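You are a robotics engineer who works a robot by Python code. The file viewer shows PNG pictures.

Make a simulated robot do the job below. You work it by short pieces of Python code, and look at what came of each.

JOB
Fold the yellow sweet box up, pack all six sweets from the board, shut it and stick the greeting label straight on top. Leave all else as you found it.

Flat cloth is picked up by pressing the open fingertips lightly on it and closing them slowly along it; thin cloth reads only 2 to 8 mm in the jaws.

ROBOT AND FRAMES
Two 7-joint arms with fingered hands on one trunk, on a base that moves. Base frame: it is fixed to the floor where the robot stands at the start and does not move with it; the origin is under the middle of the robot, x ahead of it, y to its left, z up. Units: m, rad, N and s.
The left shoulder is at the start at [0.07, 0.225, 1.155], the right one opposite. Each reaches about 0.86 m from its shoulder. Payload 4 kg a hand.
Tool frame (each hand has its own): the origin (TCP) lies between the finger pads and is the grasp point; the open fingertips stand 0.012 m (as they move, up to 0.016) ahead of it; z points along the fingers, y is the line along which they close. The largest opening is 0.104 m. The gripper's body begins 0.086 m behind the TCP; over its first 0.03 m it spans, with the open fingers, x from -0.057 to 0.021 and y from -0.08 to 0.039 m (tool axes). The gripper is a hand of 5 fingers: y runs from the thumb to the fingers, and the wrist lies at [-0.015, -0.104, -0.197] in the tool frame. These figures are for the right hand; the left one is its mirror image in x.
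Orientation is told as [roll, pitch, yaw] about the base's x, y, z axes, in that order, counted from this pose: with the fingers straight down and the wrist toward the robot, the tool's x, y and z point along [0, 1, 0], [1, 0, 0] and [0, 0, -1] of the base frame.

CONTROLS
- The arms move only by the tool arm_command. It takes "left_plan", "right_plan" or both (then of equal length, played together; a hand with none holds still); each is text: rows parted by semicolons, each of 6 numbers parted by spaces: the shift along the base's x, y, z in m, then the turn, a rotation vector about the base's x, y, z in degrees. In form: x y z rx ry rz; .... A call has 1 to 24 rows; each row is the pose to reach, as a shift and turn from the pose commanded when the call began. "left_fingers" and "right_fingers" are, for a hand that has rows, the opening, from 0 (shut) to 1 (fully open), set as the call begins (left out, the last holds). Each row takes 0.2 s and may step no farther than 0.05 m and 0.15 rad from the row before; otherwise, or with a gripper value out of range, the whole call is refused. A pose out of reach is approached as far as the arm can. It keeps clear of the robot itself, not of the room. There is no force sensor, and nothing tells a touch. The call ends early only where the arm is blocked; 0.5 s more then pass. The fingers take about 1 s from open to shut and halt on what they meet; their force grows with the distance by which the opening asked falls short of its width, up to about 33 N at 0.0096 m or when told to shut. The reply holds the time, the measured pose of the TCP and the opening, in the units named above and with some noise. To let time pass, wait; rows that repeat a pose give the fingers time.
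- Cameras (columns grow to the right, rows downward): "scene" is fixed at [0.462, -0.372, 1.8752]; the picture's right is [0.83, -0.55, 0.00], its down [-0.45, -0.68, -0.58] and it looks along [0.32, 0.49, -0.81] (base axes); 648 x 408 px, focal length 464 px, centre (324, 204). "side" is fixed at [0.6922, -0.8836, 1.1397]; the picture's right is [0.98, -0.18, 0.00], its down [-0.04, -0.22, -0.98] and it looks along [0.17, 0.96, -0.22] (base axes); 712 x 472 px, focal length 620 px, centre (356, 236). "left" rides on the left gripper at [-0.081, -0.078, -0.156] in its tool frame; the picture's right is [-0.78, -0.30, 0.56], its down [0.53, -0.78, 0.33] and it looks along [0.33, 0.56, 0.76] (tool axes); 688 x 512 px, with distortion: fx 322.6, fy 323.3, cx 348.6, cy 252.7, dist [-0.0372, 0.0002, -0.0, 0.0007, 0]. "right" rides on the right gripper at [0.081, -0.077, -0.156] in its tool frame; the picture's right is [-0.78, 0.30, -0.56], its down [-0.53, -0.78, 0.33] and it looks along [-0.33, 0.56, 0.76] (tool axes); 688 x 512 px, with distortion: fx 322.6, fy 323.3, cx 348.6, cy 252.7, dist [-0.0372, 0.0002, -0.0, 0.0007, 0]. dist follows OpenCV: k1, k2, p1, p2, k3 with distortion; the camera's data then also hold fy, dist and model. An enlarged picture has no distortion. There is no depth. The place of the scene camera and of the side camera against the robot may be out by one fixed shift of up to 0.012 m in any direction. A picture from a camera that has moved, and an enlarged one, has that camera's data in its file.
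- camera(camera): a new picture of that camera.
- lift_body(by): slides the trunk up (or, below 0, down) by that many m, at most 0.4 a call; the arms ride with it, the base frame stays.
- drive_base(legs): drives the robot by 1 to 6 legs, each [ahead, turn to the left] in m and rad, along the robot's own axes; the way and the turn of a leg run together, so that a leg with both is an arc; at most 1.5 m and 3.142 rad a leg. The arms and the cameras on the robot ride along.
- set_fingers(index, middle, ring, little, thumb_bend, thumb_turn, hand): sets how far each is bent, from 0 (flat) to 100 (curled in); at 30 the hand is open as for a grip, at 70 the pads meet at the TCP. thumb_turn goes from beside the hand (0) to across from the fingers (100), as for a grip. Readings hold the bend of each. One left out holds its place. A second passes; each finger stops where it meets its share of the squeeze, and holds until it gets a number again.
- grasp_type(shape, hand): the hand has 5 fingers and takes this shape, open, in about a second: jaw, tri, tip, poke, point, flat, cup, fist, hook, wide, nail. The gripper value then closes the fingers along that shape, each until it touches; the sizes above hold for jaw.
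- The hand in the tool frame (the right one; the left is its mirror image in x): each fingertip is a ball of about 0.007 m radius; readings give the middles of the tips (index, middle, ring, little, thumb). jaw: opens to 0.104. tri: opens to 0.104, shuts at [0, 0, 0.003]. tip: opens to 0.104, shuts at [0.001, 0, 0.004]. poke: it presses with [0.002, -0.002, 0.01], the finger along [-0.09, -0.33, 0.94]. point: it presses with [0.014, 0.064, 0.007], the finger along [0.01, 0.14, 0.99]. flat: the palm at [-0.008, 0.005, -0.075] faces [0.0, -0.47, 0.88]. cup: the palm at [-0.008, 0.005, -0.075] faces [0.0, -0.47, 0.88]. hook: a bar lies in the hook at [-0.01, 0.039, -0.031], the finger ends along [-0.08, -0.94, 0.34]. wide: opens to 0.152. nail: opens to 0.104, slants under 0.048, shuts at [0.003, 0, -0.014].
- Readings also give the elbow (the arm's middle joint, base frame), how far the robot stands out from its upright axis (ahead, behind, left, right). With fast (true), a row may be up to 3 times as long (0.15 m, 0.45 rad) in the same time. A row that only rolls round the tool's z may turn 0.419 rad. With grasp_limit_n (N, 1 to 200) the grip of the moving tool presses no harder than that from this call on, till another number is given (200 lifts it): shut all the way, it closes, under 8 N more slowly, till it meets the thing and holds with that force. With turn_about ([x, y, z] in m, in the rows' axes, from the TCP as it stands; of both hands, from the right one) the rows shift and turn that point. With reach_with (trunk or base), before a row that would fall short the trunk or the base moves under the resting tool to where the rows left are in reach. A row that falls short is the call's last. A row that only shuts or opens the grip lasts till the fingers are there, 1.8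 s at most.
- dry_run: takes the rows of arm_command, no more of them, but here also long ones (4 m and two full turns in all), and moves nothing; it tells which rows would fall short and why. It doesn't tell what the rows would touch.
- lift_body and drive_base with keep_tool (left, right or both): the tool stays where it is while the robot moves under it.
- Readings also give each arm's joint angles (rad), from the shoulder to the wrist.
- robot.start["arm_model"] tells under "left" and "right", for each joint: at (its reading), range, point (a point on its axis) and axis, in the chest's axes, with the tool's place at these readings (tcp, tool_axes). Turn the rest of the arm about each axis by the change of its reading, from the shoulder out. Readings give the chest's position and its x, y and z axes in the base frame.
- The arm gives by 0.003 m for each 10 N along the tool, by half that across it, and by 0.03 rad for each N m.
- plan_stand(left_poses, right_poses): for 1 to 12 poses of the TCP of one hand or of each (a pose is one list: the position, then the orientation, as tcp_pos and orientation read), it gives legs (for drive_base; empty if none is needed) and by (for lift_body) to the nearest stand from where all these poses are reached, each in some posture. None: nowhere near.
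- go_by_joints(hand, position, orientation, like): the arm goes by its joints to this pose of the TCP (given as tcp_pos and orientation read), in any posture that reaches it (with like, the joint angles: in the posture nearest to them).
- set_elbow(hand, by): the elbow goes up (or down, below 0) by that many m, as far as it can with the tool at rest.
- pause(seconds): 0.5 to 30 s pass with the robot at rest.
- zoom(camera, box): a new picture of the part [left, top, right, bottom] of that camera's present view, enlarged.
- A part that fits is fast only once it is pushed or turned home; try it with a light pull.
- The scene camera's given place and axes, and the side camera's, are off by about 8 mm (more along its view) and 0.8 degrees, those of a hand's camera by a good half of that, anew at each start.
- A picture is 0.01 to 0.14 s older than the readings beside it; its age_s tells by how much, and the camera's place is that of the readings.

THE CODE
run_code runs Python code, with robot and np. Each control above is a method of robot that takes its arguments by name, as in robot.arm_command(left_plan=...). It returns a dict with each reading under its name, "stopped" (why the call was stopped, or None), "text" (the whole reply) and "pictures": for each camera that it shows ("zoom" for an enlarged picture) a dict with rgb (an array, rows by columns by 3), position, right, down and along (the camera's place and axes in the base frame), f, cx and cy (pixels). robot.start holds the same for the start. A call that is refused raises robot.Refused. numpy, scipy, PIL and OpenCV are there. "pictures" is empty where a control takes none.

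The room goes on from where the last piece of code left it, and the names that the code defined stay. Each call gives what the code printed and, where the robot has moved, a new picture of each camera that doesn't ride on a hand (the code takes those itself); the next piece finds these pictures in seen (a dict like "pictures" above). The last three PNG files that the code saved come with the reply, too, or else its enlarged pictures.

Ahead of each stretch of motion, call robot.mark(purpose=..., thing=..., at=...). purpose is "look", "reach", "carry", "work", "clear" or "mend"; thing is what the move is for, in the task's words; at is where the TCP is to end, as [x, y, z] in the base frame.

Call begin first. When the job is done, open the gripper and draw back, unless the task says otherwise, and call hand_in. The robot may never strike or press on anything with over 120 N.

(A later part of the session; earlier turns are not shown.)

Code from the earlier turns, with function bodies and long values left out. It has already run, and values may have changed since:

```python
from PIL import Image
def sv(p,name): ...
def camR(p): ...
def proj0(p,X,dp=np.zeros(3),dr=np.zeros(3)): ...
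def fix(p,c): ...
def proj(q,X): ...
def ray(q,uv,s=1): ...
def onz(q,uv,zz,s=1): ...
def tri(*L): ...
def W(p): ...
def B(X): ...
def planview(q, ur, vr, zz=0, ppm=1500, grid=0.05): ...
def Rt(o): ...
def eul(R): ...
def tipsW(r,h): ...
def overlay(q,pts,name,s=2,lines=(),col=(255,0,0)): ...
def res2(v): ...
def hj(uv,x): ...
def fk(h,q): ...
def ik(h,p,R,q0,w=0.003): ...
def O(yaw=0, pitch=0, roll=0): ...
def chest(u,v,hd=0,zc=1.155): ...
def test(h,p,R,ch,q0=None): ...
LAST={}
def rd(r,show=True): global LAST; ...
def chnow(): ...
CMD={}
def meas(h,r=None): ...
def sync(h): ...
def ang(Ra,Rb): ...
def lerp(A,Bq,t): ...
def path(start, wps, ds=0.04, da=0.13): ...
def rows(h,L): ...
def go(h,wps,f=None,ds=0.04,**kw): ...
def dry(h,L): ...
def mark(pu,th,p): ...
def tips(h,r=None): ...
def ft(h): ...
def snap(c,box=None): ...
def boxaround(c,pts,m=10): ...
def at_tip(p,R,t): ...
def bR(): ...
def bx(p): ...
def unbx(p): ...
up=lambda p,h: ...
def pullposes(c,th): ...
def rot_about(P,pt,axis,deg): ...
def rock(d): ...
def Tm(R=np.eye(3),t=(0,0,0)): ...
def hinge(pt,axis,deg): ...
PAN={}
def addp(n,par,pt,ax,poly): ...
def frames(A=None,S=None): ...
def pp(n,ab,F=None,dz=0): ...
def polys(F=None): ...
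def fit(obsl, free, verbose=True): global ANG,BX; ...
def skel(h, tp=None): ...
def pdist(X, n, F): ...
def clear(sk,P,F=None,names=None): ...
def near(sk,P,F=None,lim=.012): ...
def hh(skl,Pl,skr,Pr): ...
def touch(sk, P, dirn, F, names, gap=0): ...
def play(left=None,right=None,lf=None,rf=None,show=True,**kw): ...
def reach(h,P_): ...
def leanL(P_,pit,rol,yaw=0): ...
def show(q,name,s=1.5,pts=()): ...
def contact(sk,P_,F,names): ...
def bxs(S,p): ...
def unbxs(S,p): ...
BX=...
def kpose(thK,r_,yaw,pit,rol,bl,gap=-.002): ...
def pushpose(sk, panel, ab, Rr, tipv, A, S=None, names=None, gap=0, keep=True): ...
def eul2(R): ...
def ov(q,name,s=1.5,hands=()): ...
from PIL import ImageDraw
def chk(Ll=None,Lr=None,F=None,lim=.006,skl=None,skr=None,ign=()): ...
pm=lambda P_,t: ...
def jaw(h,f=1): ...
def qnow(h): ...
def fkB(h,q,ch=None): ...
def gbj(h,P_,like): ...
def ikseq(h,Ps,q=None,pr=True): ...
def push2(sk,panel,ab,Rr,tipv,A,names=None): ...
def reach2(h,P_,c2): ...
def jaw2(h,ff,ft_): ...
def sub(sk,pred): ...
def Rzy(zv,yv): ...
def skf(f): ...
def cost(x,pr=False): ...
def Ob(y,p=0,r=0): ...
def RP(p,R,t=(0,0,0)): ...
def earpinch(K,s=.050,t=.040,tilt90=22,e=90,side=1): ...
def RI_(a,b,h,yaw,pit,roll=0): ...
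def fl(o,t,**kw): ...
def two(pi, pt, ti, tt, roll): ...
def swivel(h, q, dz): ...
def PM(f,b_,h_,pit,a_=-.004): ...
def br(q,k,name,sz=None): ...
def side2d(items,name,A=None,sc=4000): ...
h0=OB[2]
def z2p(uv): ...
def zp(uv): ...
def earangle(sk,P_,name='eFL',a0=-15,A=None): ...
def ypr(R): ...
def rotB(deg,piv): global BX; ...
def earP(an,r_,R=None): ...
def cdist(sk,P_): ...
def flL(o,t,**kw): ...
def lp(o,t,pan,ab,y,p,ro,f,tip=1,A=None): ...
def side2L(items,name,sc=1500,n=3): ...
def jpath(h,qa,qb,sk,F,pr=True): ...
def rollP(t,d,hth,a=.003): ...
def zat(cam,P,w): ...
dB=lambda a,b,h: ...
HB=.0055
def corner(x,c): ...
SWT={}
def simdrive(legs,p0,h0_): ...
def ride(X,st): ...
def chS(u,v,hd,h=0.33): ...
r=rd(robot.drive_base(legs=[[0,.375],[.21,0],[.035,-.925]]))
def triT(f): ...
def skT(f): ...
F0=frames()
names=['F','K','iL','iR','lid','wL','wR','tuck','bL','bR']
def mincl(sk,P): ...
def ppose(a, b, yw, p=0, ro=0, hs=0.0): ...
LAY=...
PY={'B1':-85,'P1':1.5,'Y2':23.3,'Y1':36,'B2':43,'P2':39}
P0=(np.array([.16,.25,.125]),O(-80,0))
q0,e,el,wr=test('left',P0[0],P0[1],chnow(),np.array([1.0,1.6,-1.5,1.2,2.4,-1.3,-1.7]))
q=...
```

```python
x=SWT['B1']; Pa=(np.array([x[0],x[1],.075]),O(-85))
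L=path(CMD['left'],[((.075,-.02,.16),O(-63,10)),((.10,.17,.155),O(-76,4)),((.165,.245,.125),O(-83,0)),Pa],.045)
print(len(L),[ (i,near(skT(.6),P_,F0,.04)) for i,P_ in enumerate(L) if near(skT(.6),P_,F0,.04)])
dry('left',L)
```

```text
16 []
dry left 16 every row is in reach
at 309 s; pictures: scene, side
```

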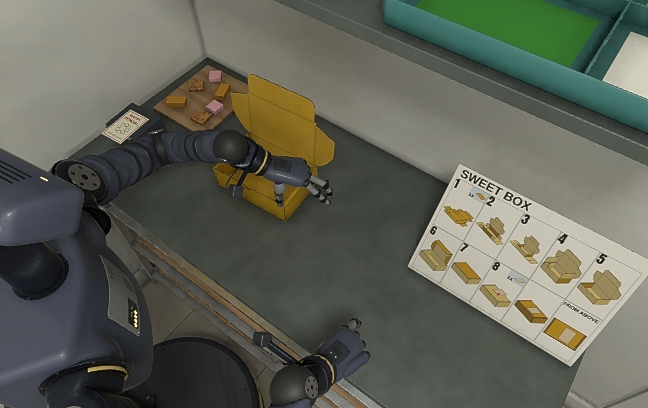

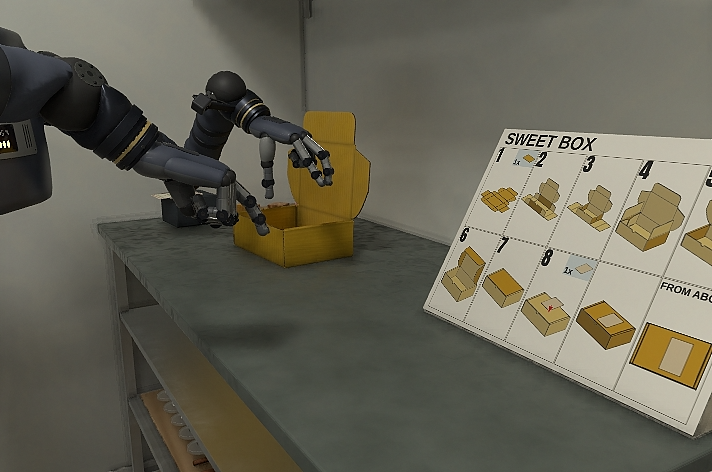

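```python
mark('reach','first brown sweet',(x[0],x[1],.02))
r=rd(robot.set_elbow(hand='left',by=0.12))
r=play(left=L,lf=.62); ft('left')
ql=snap('left'); 
def ovs(q,name,keys=None,sc=1.6,k=1.3):
    im=Image.fromarray(np.clip(q['rgb'].astype(float)*k,0,255).astype('uint8')); im=im.resize((int(im.width*sc),int(im.height*sc)),Image.LANCZOS); d=ImageDraw.Draw(im)
    for n in (keys or SWT):
        for z in (0,1):
            c=[proj(q,W(corner(SWT[n],(i,j,z))))[0]*sc for i,j in ((1,1),(1,-1),(-1,-1),(-1,1),(1,1))]
            d.line([tuple(p) for p in c],fill=(0,255,255) if z else (0,120,255),width=1)
    im.save(name)
ovs(ql,'a.png')
```

```text
t 310.7 stopped: None chest [-0.437 -0.127  0.33 ]
  left [ 0.0921 -0.2623  0.1595] ypr [-56.1  15.2  -0.1] w 0.0967 q [ 1.2   1.06 -1.16  2.23  0.86 -1.05  0.81] el [0.03 0.18 0.28]
  right [-0.1381 -0.5405  0.1405] ypr [-6.2  9.9  0.2] w 0.0963 q [ 1.82  1.24 -1.91  2.34  0.94 -0.84  0.92] el [-0.55 -0.68  0.36]
t 314.7 stopped: None chest [-0.436 -0.127  0.335]
  left [0.2245 0.2687 0.0747] ypr [-84.8   0.1  -0.1] w 0.0649 q [ 1.3   1.55 -1.55  0.82  2.39 -1.48 -1.77] el [-0.07  0.3   0.33]
  right [-0.1376 -0.5395  0.1384] ypr [-6.2  9.9  0.2] w 0.0963 q [ 1.81  1.24 -1.91  2.34  0.92 -0.83  0.93] el [-0.55 -0.68  0.36]
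  err left [-0.0008  0.0017 -0.0003] [-0.1  0.1  0.2]
left tri [45.0, 45.0, 95.0, 96.0, 45.0, 99.0] [[-0.0092, 0.0394, 0.0042], [0.0094, 0.0396, 0.0036], [0.0241, -0.0071, -0.0547], [0.036, -0.0087, -0.062], [0.0, -0.0407, 0.0032]]
at 315 s; pictures: scene, side, a.png
```

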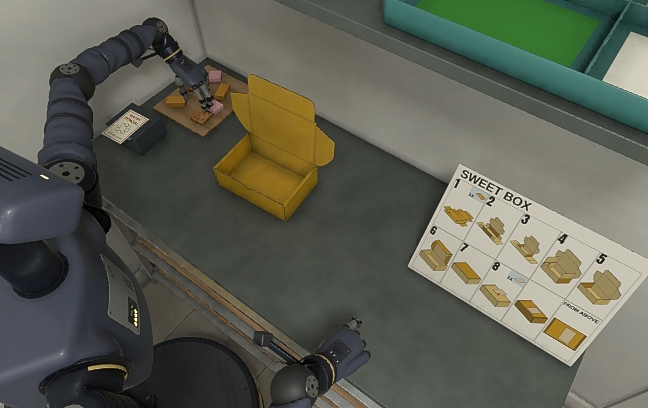

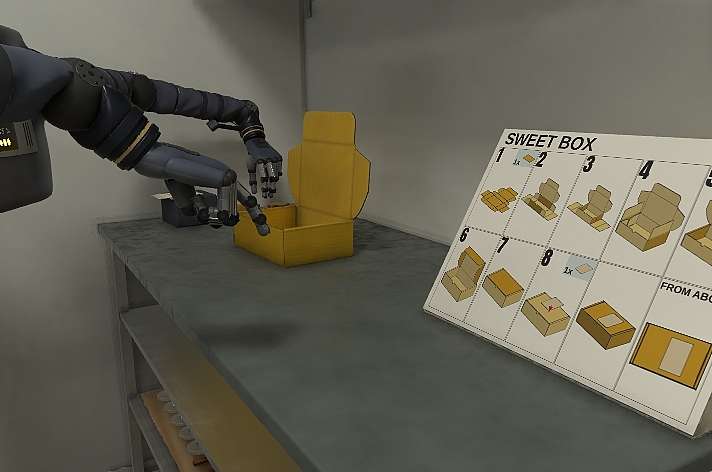

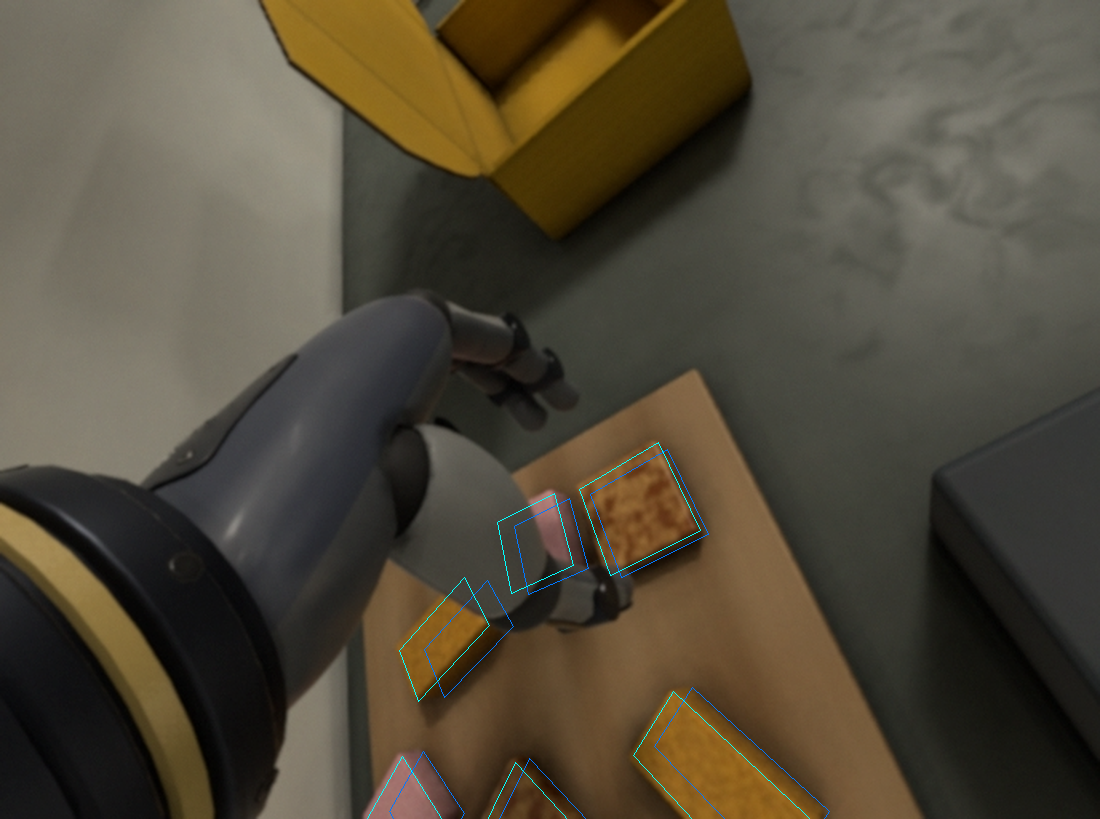

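```python
def triT(f):
    return np.array([[-.009,.0075+.0515*f,.004],[.009,.0075+.0515*f,.004],[.024,-.007,-.055],[.036,-.008,-.061],[0,-.008-.0525*f,.003]])
HG=.0122
def ppose(a,b,yw,p=0,ro=0,hs=0.0):
    R=Ob(yw,p,ro); return (bx((a,b,hs))-R@np.array([0,0,HG]),R)
Pg=(np.array([x[0]+.0008,x[1]-.0015,HB+HG]),O(-85))
r=go('left',[(Pg[0]+[0,0,.015],Pg[1],.03),(Pg[0],Pg[1],.01)])
mark('carry','first brown sweet',ppose(*LAY['B1'])[0])
r=play(left=[Pg],lf=0,grasp_limit_n=5); ft('left')
br(zat('left',Pg[0],220),1.4,'a.png')
```

```text
t 316.3 stopped: None chest [-0.437 -0.127  0.335]
  left [0.2252 0.2659 0.0183] ypr [-84.8   0.    0.1] w 0.0649 q [ 1.15  1.48 -1.62  0.75  2.55 -1.39 -1.9 ] el [-0.05  0.28  0.31]
  right [-0.1394 -0.5395  0.1387] ypr [-6.2  9.9  0.2] w 0.0963 q [ 1.81  1.24 -1.91  2.34  0.92 -0.83  0.93] el [-0.55 -0.68  0.36]
  err left [-0.001   0.0004  0.0006] [ 0.  -0.1  0.2]
t 318.0 stopped: None chest [-0.437 -0.127  0.335]
  left [0.2252 0.2659 0.0183] ypr [-84.8   0.    0.1] w 0.0437 q [ 1.15  1.48 -1.62  0.75  2.55 -1.39 -1.9 ] el [-0.05  0.28  0.31]
  right [-0.1393 -0.5395  0.1387] ypr [-6.2  9.9  0.2] w 0.0963 q [ 1.81  1.24 -1.91  2.34  0.92 -0.83  0.93] el [-0.55 -0.68  0.36]
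  err left [-0.001   0.0004  0.0006] [ 0.  -0.1  0.2]
left tri [54.0, 54.0, 98.0, 99.0, 53.0, 100.0] [[-0.0077, 0.0284, 0.0039], [0.0086, 0.0281, 0.0041], [0.0256, -0.0073, -0.0596], [0.0366, -0.0084, -0.0643], [0.0, -0.032, 0.0028]]
at 318 s; pictures: scene, side, a.png
```

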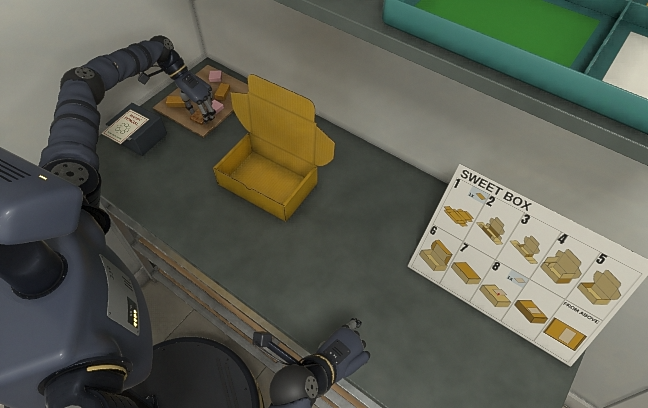

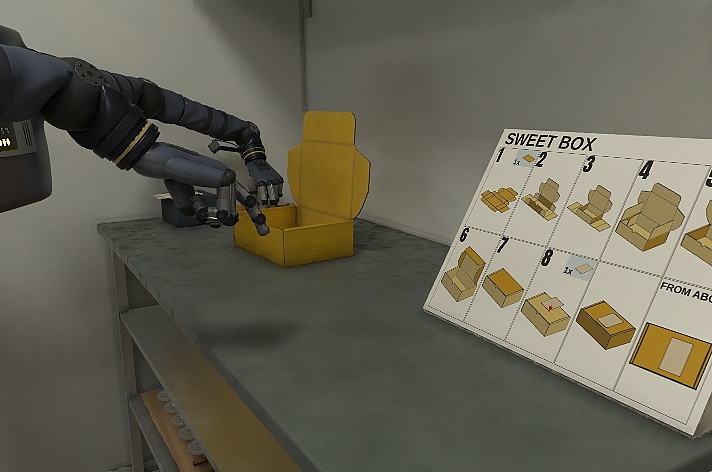

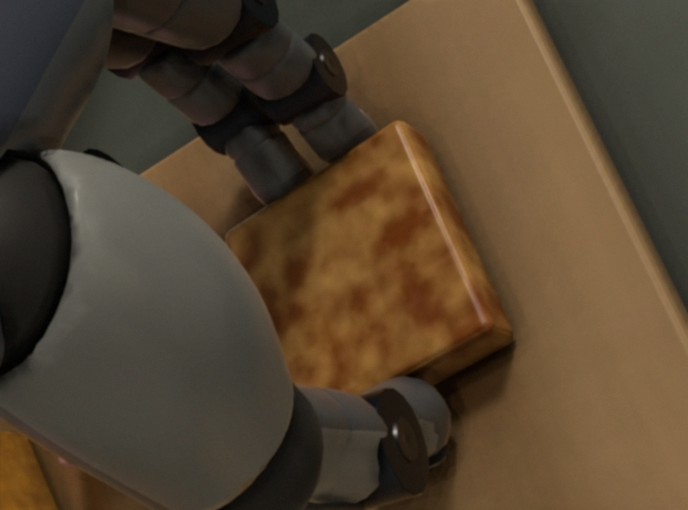

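```python
Pl=ppose(*LAY['B1'],0,.001); Pu=(Pl[0]+[0,0,.095],Pl[1])
L=path(CMD['left'],[(Pg[0]+[0,0,.012],Pg[1],.012),(Pg[0]+[-.004,0,.04],Pg[1],.03),((.165,.21,.105),O(-85)),((.125,.09,.115),O(-85)),Pu],.045)
sk=skT(.44); print(len(L),[ (i,near(sk,P_,F0,.025)) for i,P_ in enumerate(L[3:]) if near(sk,P_,F0,.025)])
r=play(left=L); ft('left')
ql=snap('left')
def ovb(q,name,sc=1.6,k=1.3,pans=None,F=None):
    F=F or frames()
    im=Image.fromarray(np.clip(q['rgb'].astype(float)*k,0,255).astype('uint8')); im=im.resize((int(im.width*sc),int(im.height*sc)),Image.LANCZOS); d=ImageDraw.Draw(im)
    for n in (pans or ['F','K','lid','iL','iR','wL','wR','tuck']):
        poly=list(PAN[n][3]); poly=poly+[poly[0]]
        for p0,p1 in zip(poly[:-1],poly[1:]):
            X=np.array([W(pp(n,np.array(p0)+(np.array(p1)-p0)*t,F)) for t in np.linspace(0,1,8)])
            if ((X-q['o'])@q['along'] if 'along' in q else np.ones(1)).min()<.02: continue
            d.line([tuple(p) for p in proj(q,X)*sc],fill=(0,255,255),width=1)
    im.save(name)
ovb(ql,'a.png')
```

```text
11 []
t 320.8 stopped: None chest [-0.438 -0.127  0.33 ]
  left [ 0.1164 -0.0098  0.1111] ypr [-85.4   0.1   0.1] w 0.0438 q [ 1.25  1.66 -1.35  1.96  2.01 -0.98 -0.8 ] el [-0.09  0.31  0.34]
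  right [-0.1395 -0.5392  0.1389] ypr [-6.2  9.9  0.2] w 0.0963 q [ 1.82  1.24 -1.91  2.34  0.94 -0.84  0.92] el [-0.55 -0.68  0.36]
  err left [-0.0026 -0.002   0.0029] [-0.1 -0.1  0.1]
left tri [54.0, 54.0, 100.0, 100.0, 53.0, 100.0] [[-0.0087, 0.0268, 0.0044], [0.0086, 0.0281, 0.0041], [0.025, -0.0061, -0.064], [0.0368, -0.0055, -0.0689], [0.0, -0.032, 0.0028]]
Traceback (most recent call last):
  File "code218", line 17, in <module>
    ovb(ql,'a.png')
    ~~~^^^^^^^^^^^^
  File "code218", line 13, in ovb
    X=np.array([W(pp(n,np.array(p0)+(np.array(p1)-p0)*t,F)) for t in np.linspace(0,1,8)])
                  ~~^^^^^^^^^^^^^^^^^^^^^^^^^^^^^^^^^^^^^^
  File "code28", line 30, in pp
    F=F or frames(); return (F[n]@np.r_[ab,dz,1])[:3]
                             ~~~~^~~~~~~~~~~~~~~
ValueError: matmul: Input operand 1 has a mismatch in its core dimension 0, with gufunc signature (n?,k),(k,m?)->(n?,m?) (size 5 is different from 4)
at 321 s; pictures: scene, side
```

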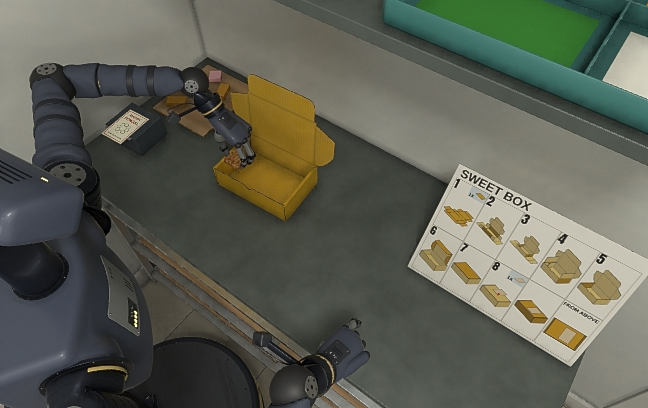

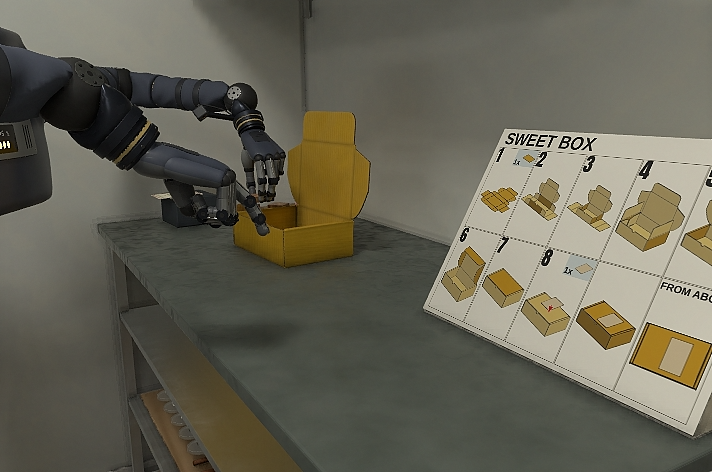

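```python
print(PAN['F'],PAN['lid'],PAN['tuck'],PAN['wR'],PAN['wL'], ql.keys())
def ovb(q,name,sc=1.6,k=1.3,pans=None,F=None):
    F=F or frames()
    im=Image.fromarray(np.clip(q['rgb'].astype(float)*k,0,255).astype('uint8')); im=im.resize((int(im.width*sc),int(im.height*sc)),Image.LANCZOS); d=ImageDraw.Draw(im)
    for n in (pans or ['F','K','lid','iL','iR','wL','wR','tuck']):
        poly=[np.array(p)[:2] for p in PAN[n][3]]; poly=poly+[poly[0]]
        for p0,p1 in zip(poly[:-1],poly[1:]):
            X=np.array([W(pp(n,p0+(p1-p0)*t,F)) for t in np.linspace(0,1,8)])
            d.line([tuple(p) for p in proj(q,X)*sc],fill=(0,255,255),width=1)
    im.save(name)
ql=snap('left'); ovb(ql,'a.png')
```

```text
('base', array([-0.076 ,  0.    , -0.0015]), (0, 1, 0), array([[-0.076 , -0.1155,  0.    ],
       [-0.147 , -0.1155,  0.    ],
       [-0.147 ,  0.1155,  0.    ],
       [-0.076 ,  0.1155,  0.    ]])) ('K', array([ 0.147 ,  0.    , -0.0015]), (0, -1, 0), array([[ 0.147, -0.107,  0.   ],
       [ 0.296, -0.107,  0.   ],
       [ 0.296,  0.107,  0.   ],
       [ 0.147,  0.107,  0.   ]])) ('lid', array([ 0.296 ,  0.    , -0.0015]), (0, -1, 0), array([[ 0.296, -0.102,  0.   ],
       [ 0.343, -0.102,  0.   ],
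       [ 0.355, -0.097,  0.   ],
       [ 0.361, -0.084,  0.   ],
       [ 0.361,  0.084,  0.   ],
       [ 0.355,  0.097,  0.   ],
       [ 0.343,  0.102,  0.   ],
       [ 0.296,  0.102,  0.   ]])) ('lid', array([ 0.    , -0.106 , -0.0015]), (-1, 0, 0), array([[ 0.15 , -0.106,  0.   ],
       [ 0.153, -0.121,  0.   ],
       [ 0.16 , -0.134,  0.   ],
       [ 0.178, -0.151,  0.   ],
       [ 0.212, -0.168,  0.   ],
       [ 0.267, -0.168,  0.   ],
       [ 0.289, -0.106,  0.   ]])) ('lid', array([ 0.    ,  0.106 , -0.0015]), (1, 0, 0), array([[0.15 , 0.106, 0.   ],
       [0.153, 0.121, 0.   ],
       [0.16 , 0.134, 0.   ],
       [0.178, 0.151, 0.   ],
       [0.212, 0.168, 0.   ],
       [0.267, 0.168, 0.   ],
       [0.289, 0.106, 0.   ]])) dict_keys(['position', 'right', 'down', 'along', 'f', 'cx', 'cy', 'fy', 'dist', 'model', 'age_s', 'rgb', 'R', 'o', 'name'])
at 321 s; pictures: a.png
```

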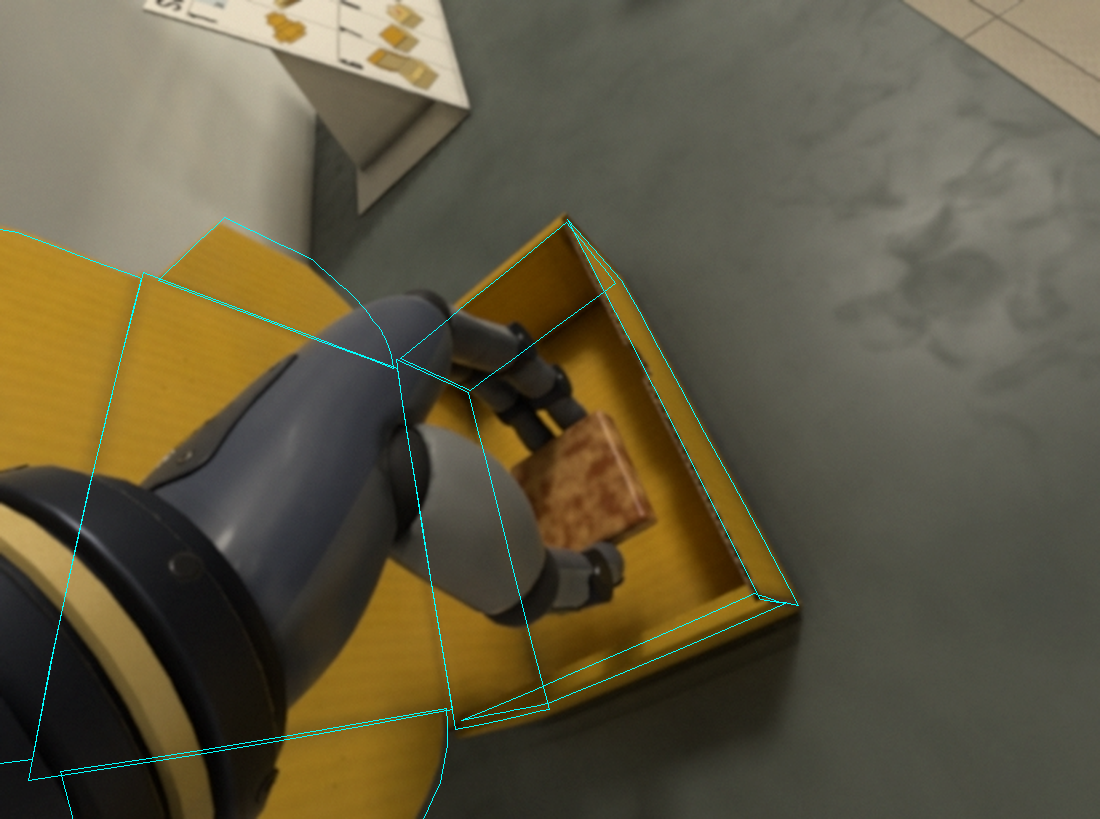

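```python
def err(h): return meas(h)[0]-CMD[h][0]
e=err('left'); Pd=(Pl[0]-e*[1,1,.5],Pl[1])
r=go('left',[(Pd[0]+[0,0,.014],Pd[1],.03),(Pd[0],Pd[1],.007)]); print('target',Pl[0].round(4),'at',meas('left')[0].round(4))
br(snap('left'),1.4,'a.png',(1100,819))
```

```text
t 322.2 stopped: None chest [-0.436 -0.128  0.33 ]
  left [ 0.1226 -0.0064  0.0113] ypr [-85.4  -0.2   0. ] w 0.0438 q [ 1.09  1.59 -1.49  1.87  2.02 -0.73 -0.98] el [-0.08  0.3   0.33]
  right [-0.1391 -0.5396  0.1386] ypr [-6.2  9.9  0.2] w 0.0963 q [ 1.82  1.24 -1.91  2.34  0.94 -0.84  0.92] el [-0.55 -0.68  0.36]
  err left [ 0.0009 -0.0005 -0.0005] [0.2 0.  0.1]
target [ 0.1191 -0.0078  0.0132] at [ 0.1226 -0.0064  0.0113]
at 322 s; pictures: scene, side, a.png
```

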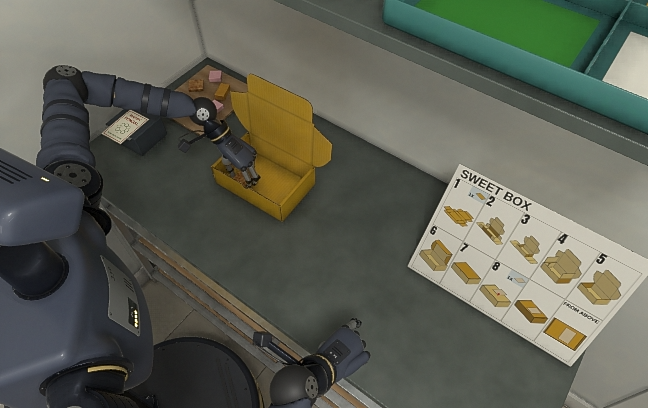

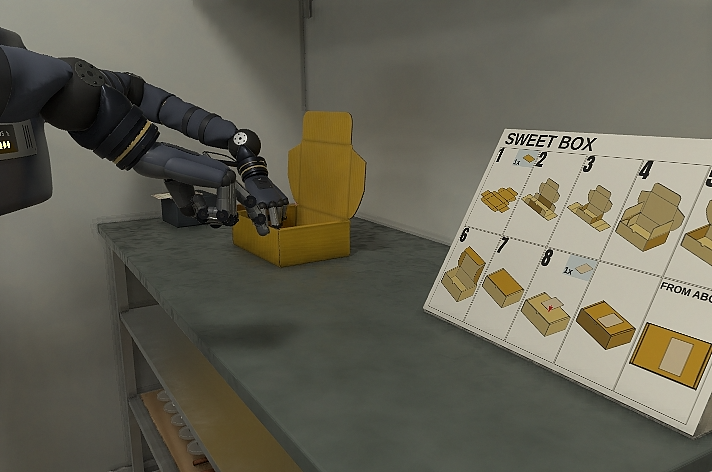

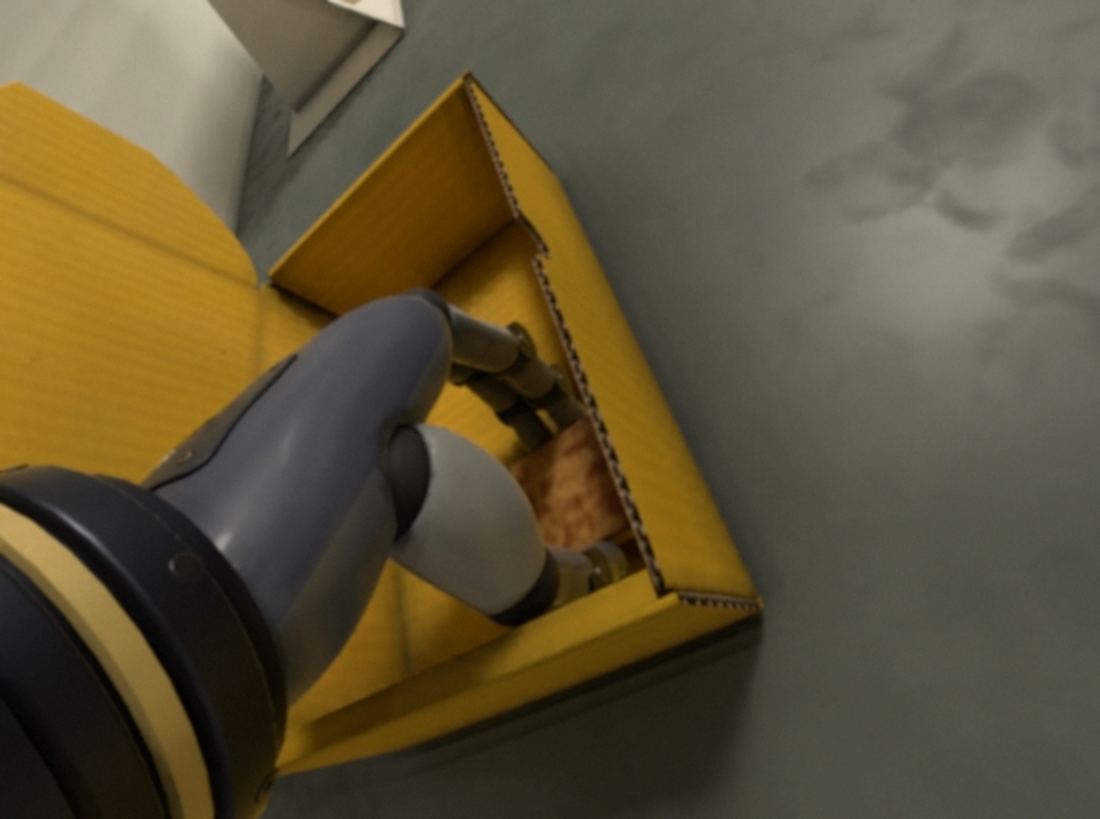

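```python
ql=snap('left'); s=1.6
BX0=dict(BX); 
fit([(ql,s,'F',(-.147,-.1155),(466,73)),(ql,s,'F',(-.076,.1155),(762,600),-.003),(ql,s,'F',(-.147,.1155),(678,594),-.0015)],['u','v','th'])
ovb(ql,'a.png')
qs=snap('side',[210,150,370,280]); ovb(qs,'b.png',sc=1.4)
qc=snap('scene',[190,110,350,230]); ovb(qc,'c.png',sc=1.4)
print(BX, unbx(meas('left')[0]))
```

```text
{'u': np.float64(156.6), 'v': np.float64(-58.1), 'th': np.float64(2.9)} res mm [0.1 1.3 1.5]
{'c': array([ 0.1566, -0.0581,  0.    ]), 'th': np.float64(2.927159907996199), 'tilt': 0} [-0.0314  0.0534  0.0113]
at 322 s; pictures: a.png, b.png, c.png
```

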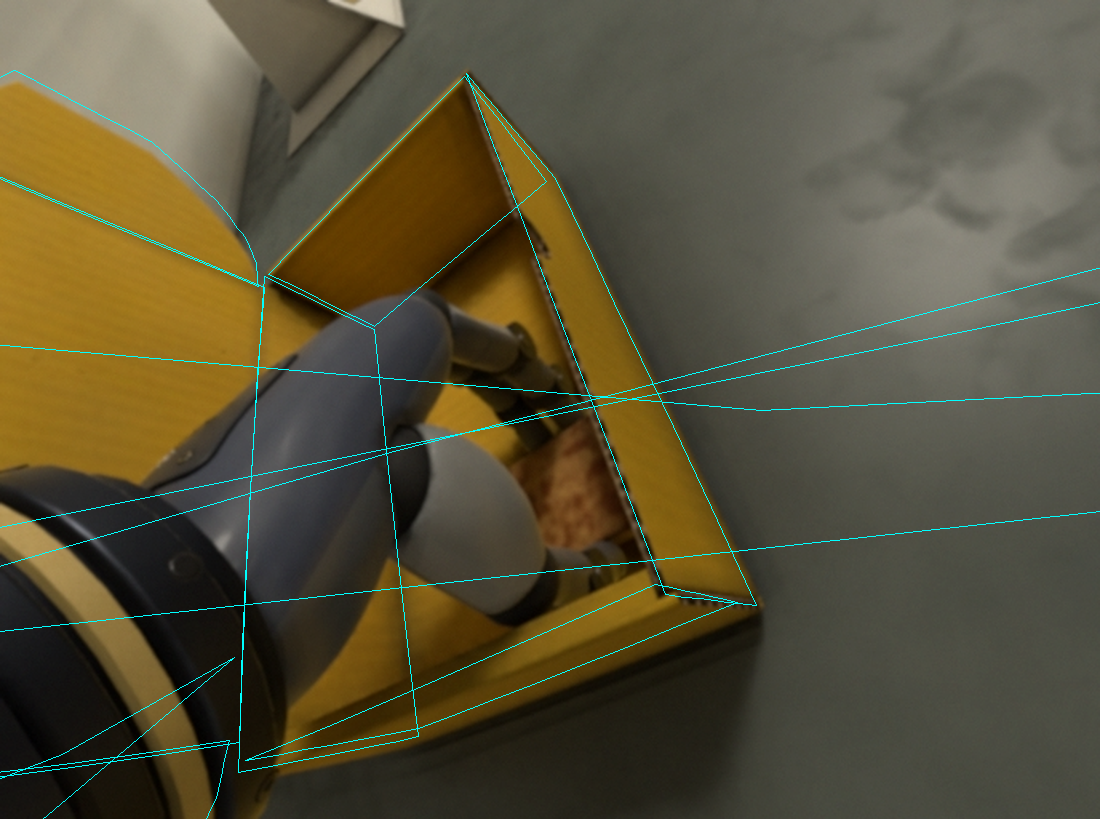

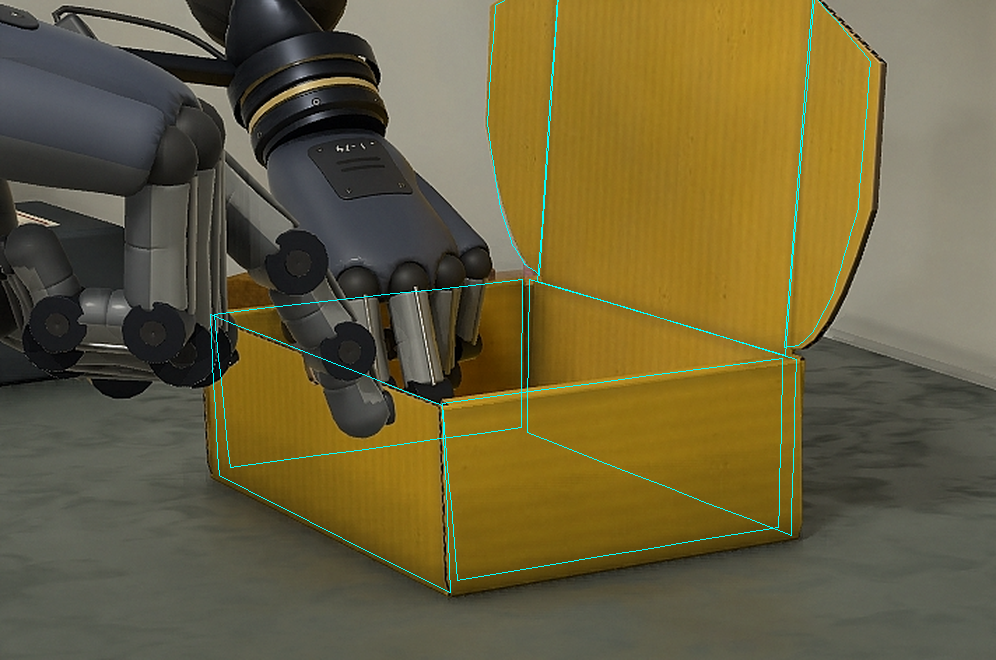

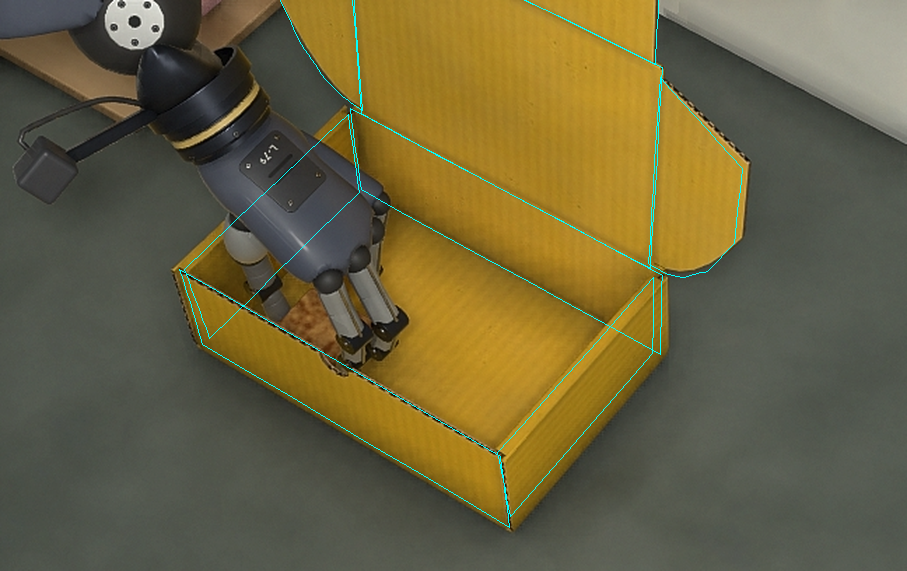

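```python
def skT(f):
    C,r_,t=skel('left',triT(f)); a=np.array([-.008,-.028,-.088]); b=np.array([-.003,-.0365-.025*(f-.42),-.055])
    E=np.array([a+(b-a)*s for s in np.linspace(0,1,8)])
    return np.r_[C,E],np.r_[r_,[.019]*8],t+['thenar']*8
F0=frames(); print(mincl(skT(.42),meas('left')))
LAY={'P1':(.016,.055,-90,-7,8),'Y2':(-.002,-.081,0,0,0),'Y1':(-.031,-.003,0,-14,0),'B2':(.018,-.039,0,7,0),'P2':(.025,.008,0,10,0)}
WD={'B1':.045,'P1':.038,'Y2':.058,'Y1':.029,'B2':.046,'P2':.038}
for k,v in LAY.items():
    P_=ppose(*v,.003); sk=skT((WD[k]+.008)/.104); print(k,[ (round(m[0],4),)+m[1:] for m in [mincl(sk,(P_[0]+[0,0,dz],P_[1])) for dz in (0,.02,.04)]], near(sk,P_,F0,.008))
x=SWT['P1']
for R in (O(-88,0,0),O(-88,-4,8),O(-88,-4,12)):
    ikseq('left',[((x[0],x[1],HB+.014),R)],np.array([1.15,1.48,-1.62,.75,2.55,-1.39,-1.9]))
```

```text
(0.0014, 'iL', 'thenar')
P1 [(0.0075, 'iL', 'thenar'), (0.0157, 'iL', 'thenar'), (0.0173, 'iL', 'th2')] {'base': (-0.0009, 'idx3'), 'bL': (0.0075, 'thenar'), 'iL': (0.0075, 'thenar'), 'counter': (0.0026, 'idx3')}
Y2 [(0.0067, 'iR', 'thenar'), (0.0098, 'iR', 'idx1'), (0.0113, 'iR', 'idx2')] {'base': (0.0042, 'mid3'), 'bR': (0.0067, 'thenar'), 'iR': (0.0067, 'thenar'), 'counter': (0.0077, 'mid3')}
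Y1 [(0.0078, 'F', 'thenar'), (0.012, 'F', 'th2'), (0.012, 'F', 'th2')] {'base': (-0.0023, 'idx3'), 'F': (0.0078, 'thenar'), 'counter': (0.0012, 'idx3')}
B2 [(0.0021, 'K', 'mid1'), (0.0036, 'lid', 'mid1'), (0.0058, 'lid', 'mid1')] {'base': (0.0, 'th2'), 'K': (0.0021, 'mid1'), 'lid': (0.007, 'mid1'), 'counter': (0.0035, 'th2')}
P2 [(0.0001, 'K', 'mid1'), (0.0017, 'lid', 'mid1'), (0.0039, 'lid', 'mid1')] {'base': (-0.0012, 'th2'), 'K': (0.0001, 'mid1'), 'lid': (0.0046, 'mid1'), 'counter': (0.0023, 'th2')}
   [ 1.21  1.14 -1.63  0.13  2.51 -1.63 -2.06] 0.0122 [0.02 0.2  0.27] 0.659
   [ 1.23  1.34 -1.61  0.54  2.46 -1.39 -2.01] 0.0001 [-0.02  0.25  0.3 ] 0.627
   [ 1.2   1.42 -1.59  0.68  2.48 -1.28 -2.02] 0.0 [-0.03  0.27  0.3 ] 0.616
at 322 s; pictures: none, as the robot has not moved
```

```python
LAY={'P1':(.016,.056,-90,-7,9),'Y2':(-.002,-.081,0,0,0),'Y1':(-.034,-.003,0,-14,0),'B2':(.016,-.039,0,7,0),'P2':(.022,.008,0,10,0)}
def gpose(k,R,gap=.0012):
    x=SWT[k]; t=triT(WD[k]/.104)[[0,1,4]]@R.T; mid=(t[:2].mean(0)+t[2])/2
    return np.array([x[0]-mid[0],x[1]-mid[1],HB+gap+.0072-t[:,2].min()]),R
def lpose(k,Pg,gap=.001):
    a,b,yw,p,ro=LAY[k]; R=Ob(yw,p,ro); x=SWT[k]
    cs=np.array([corner(x,(i,j,0)) for i in (-1,1) for j in (-1,1)]); ct=((cs-Pg[0])@Pg[1])@R.T
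    t=triT((WD[k]+.008)/.104)[[0,1,4]]@R.T; low=min(ct[:,2].min(),t[:,2].min()-.0072)
    p_=bx((a,b,0))-ct.mean(0); p_[2]=gap-low
    return p_,R
def up(P,dz,du=0,dv=0): return (P[0]+[du,dv,dz],P[1])
Pg=gpose('P1',O(-88.4,-4,9)); print(Pg[0], lpose('P1',Pg)[0])
c0=CMD['left']; Pr=up(c0,0.0005,0,-.0025)
mark('clear','first brown sweet',up(Pr,.1)[0])
r=play(left=[Pr,Pr],lf=.51,show=False); print(LAST['left_gripper_width'])
mark('reach','first pink sweet',Pg[0])
L=path(Pr,[(up(Pr,.02,.001,-.003)[0],None,.02),up(Pr,.09,.002,-.004),((.135,.09,.118),O(-87,-1,2)),((.19,.205,.11),O(-88,-3,6)),(Pg[0]+[-.02,-.005,.07],Pg[1]),up(Pg,.04)],.045)
sk=skT(.51); print(len(L),[ (i,near(sk,P_,F0,.02)) for i,P_ in enumerate(L[4:]) if near(sk,P_,F0,.02)])
r=play(left=L); ovs(snap('left'),'a.png',['P1','Y2','Y1','B2','P2'])
br(snap('scene',[170,60,350,230]),1.2,'b.png')
```

```text
[0.2818 0.2627 0.0211] [ 0.1693 -0.0028  0.0175]
0.0512
14 []
t 327.0 stopped: None chest [-0.437 -0.127  0.333]
  left [0.2821 0.2628 0.0622] ypr [-88.3  -4.    8.9] w 0.0525 q [ 1.24  1.4  -1.43  0.64  2.28 -1.43 -1.92] el [-0.03  0.27  0.31]
  right [-0.1395 -0.5394  0.1388] ypr [-6.2  9.9  0.2] w 0.0963 q [ 1.82  1.24 -1.91  2.34  0.93 -0.84  0.93] el [-0.55 -0.68  0.35]
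  err left [0.0003 0.     0.0011] [0.  0.1 0.1]
at 327 s; pictures: scene, side, a.png, b.png
```

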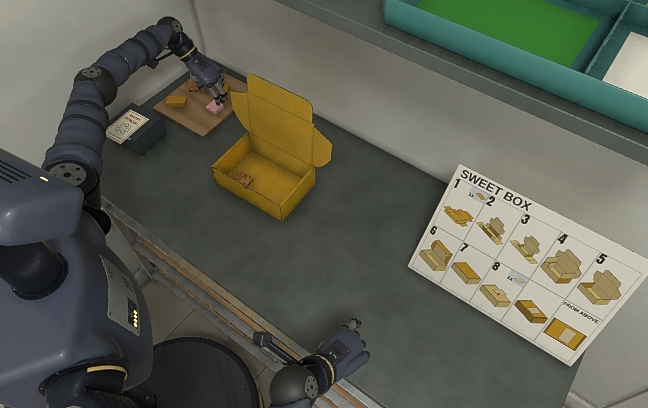

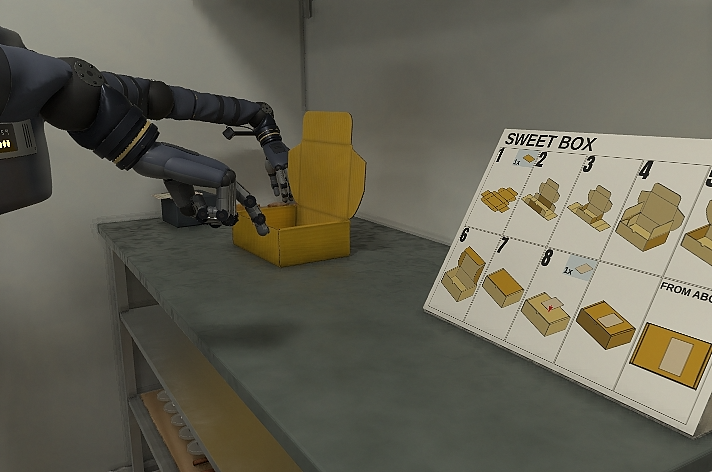

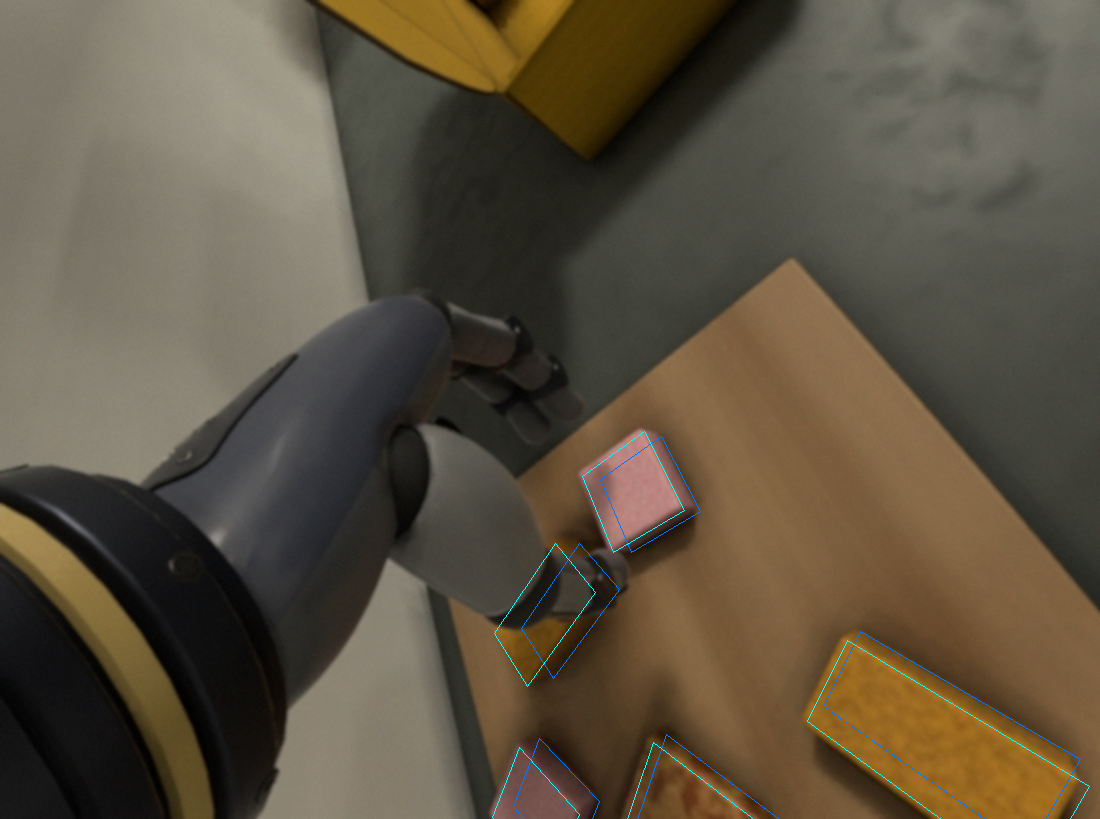

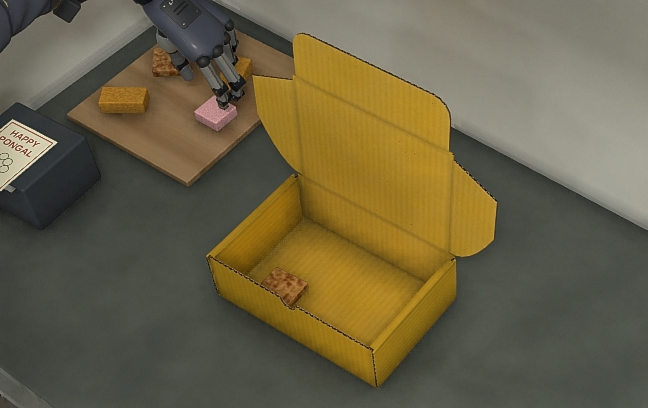

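```python
Pg=gpose('P1',O(-88.4,-1,9),.0006); Pg=(Pg[0]+[0,-.001,0],Pg[1]); print(Pg[0]); ikseq('left',[Pg])
r=go('left',[(up(Pg,.012)[0],Pg[1],.016),(Pg[0],Pg[1],.007)],show=False); print('err',err('left').round(4),play.ok)
Pl=lpose('P1',Pg)
mark('carry','first pink sweet',Pl[0])
r=play(left=[Pg],lf=0,grasp_limit_n=5,show=False); w=LAST['left_gripper_width']; print('w',w); ft('left')
br(zat('left',Pg[0],220),1.4,'a.png')
if abs(w-WD['P1'])<.005 and play.ok:
    L=path(Pg,[(up(Pg,.012)[0],None,.012),(up(Pg,.04,-.008)[0],None,.03),((.19,.205,.108),O(-88,-3,9)),((.14,.09,.12),O(-87,-5,9)),up(Pl,.095,-.008,-.005)],.045)
    sk=skT(.38); print(len(L),[ (i,near(sk,P_,F0,.02)) for i,P_ in enumerate(L[3:]) if near(sk,P_,F0,.02)])
    r=play(left=L); ovb(snap('left'),'b.png',pans=['F','K','iL','iR'])
```

```text
[0.2818 0.2619 0.0191]
   [ 1.09  1.32 -1.41  0.49  2.44 -1.42 -2.05] 0.0 [-0.02  0.25  0.29] 0.63
err [-0.0011 -0.0009  0.0016] True
w 0.037
left tri [56.0, 56.0, 97.0, 98.0, 55.0, 100.0] [[-0.0089, 0.0244, 0.004], [0.0089, 0.0249, 0.0042], [0.0255, -0.0073, -0.0578], [0.0362, -0.0087, -0.0648], [0.0, -0.0258, 0.003]]
11 []
t 333.2 stopped: None chest [-0.436 -0.127  0.332]
  left [ 0.1603 -0.01    0.1142] ypr [-87.2  -6.8   9.3] w 0.0358 q [ 1.18  1.57 -1.21  1.92  1.78 -1.04 -0.75] el [-0.07  0.3   0.33]
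  right [-0.1395 -0.5393  0.1388] ypr [-6.2  9.9  0.2] w 0.0963 q [ 1.82  1.24 -1.91  2.34  0.94 -0.84  0.92] el [-0.55 -0.68  0.36]
  err left [-0.0011 -0.0008  0.002 ] [-0.2 -0.3 -0.1]
at 333 s; pictures: scene, side, a.png, b.png
```

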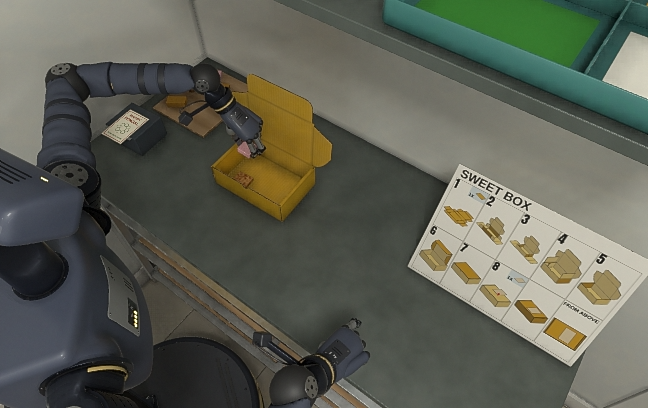

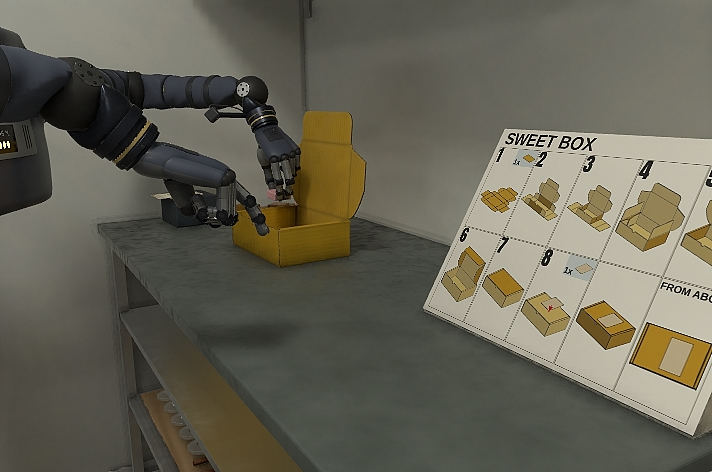

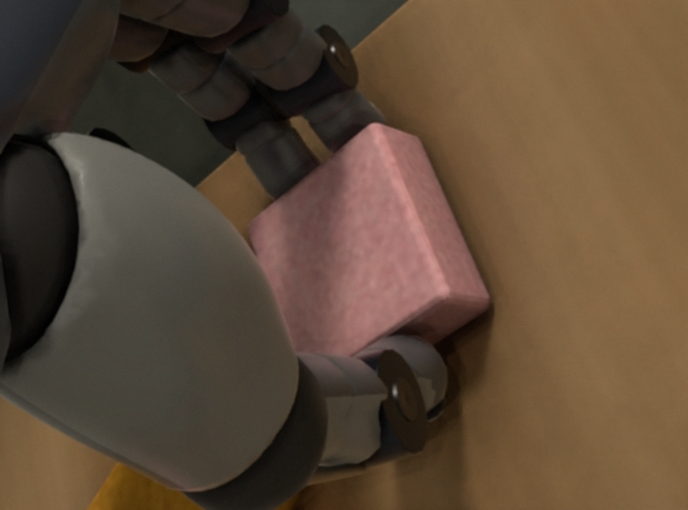

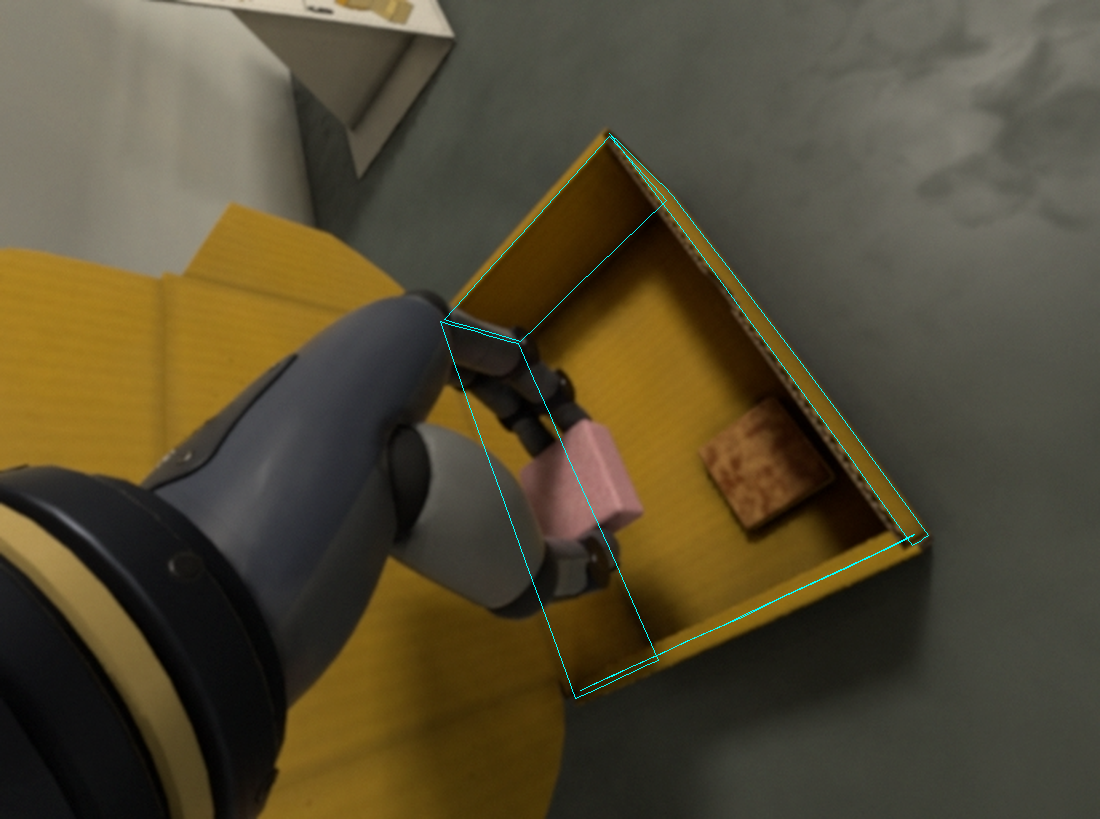

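```python
ql=snap('left')
print([unbx(B(onz(ql,np.array(p)/1.6,h0+.011))).round(3) for p in ((700,455),(770,397),(832,474),(750,530))])
```

```text
[array([-0.009,  0.036,  0.011]), array([-0.055,  0.031,  0.011]), array([-0.058,  0.077,  0.011]), array([-0.012,  0.081,  0.011])]
at 333 s; pictures: none, as the robot has not moved
```

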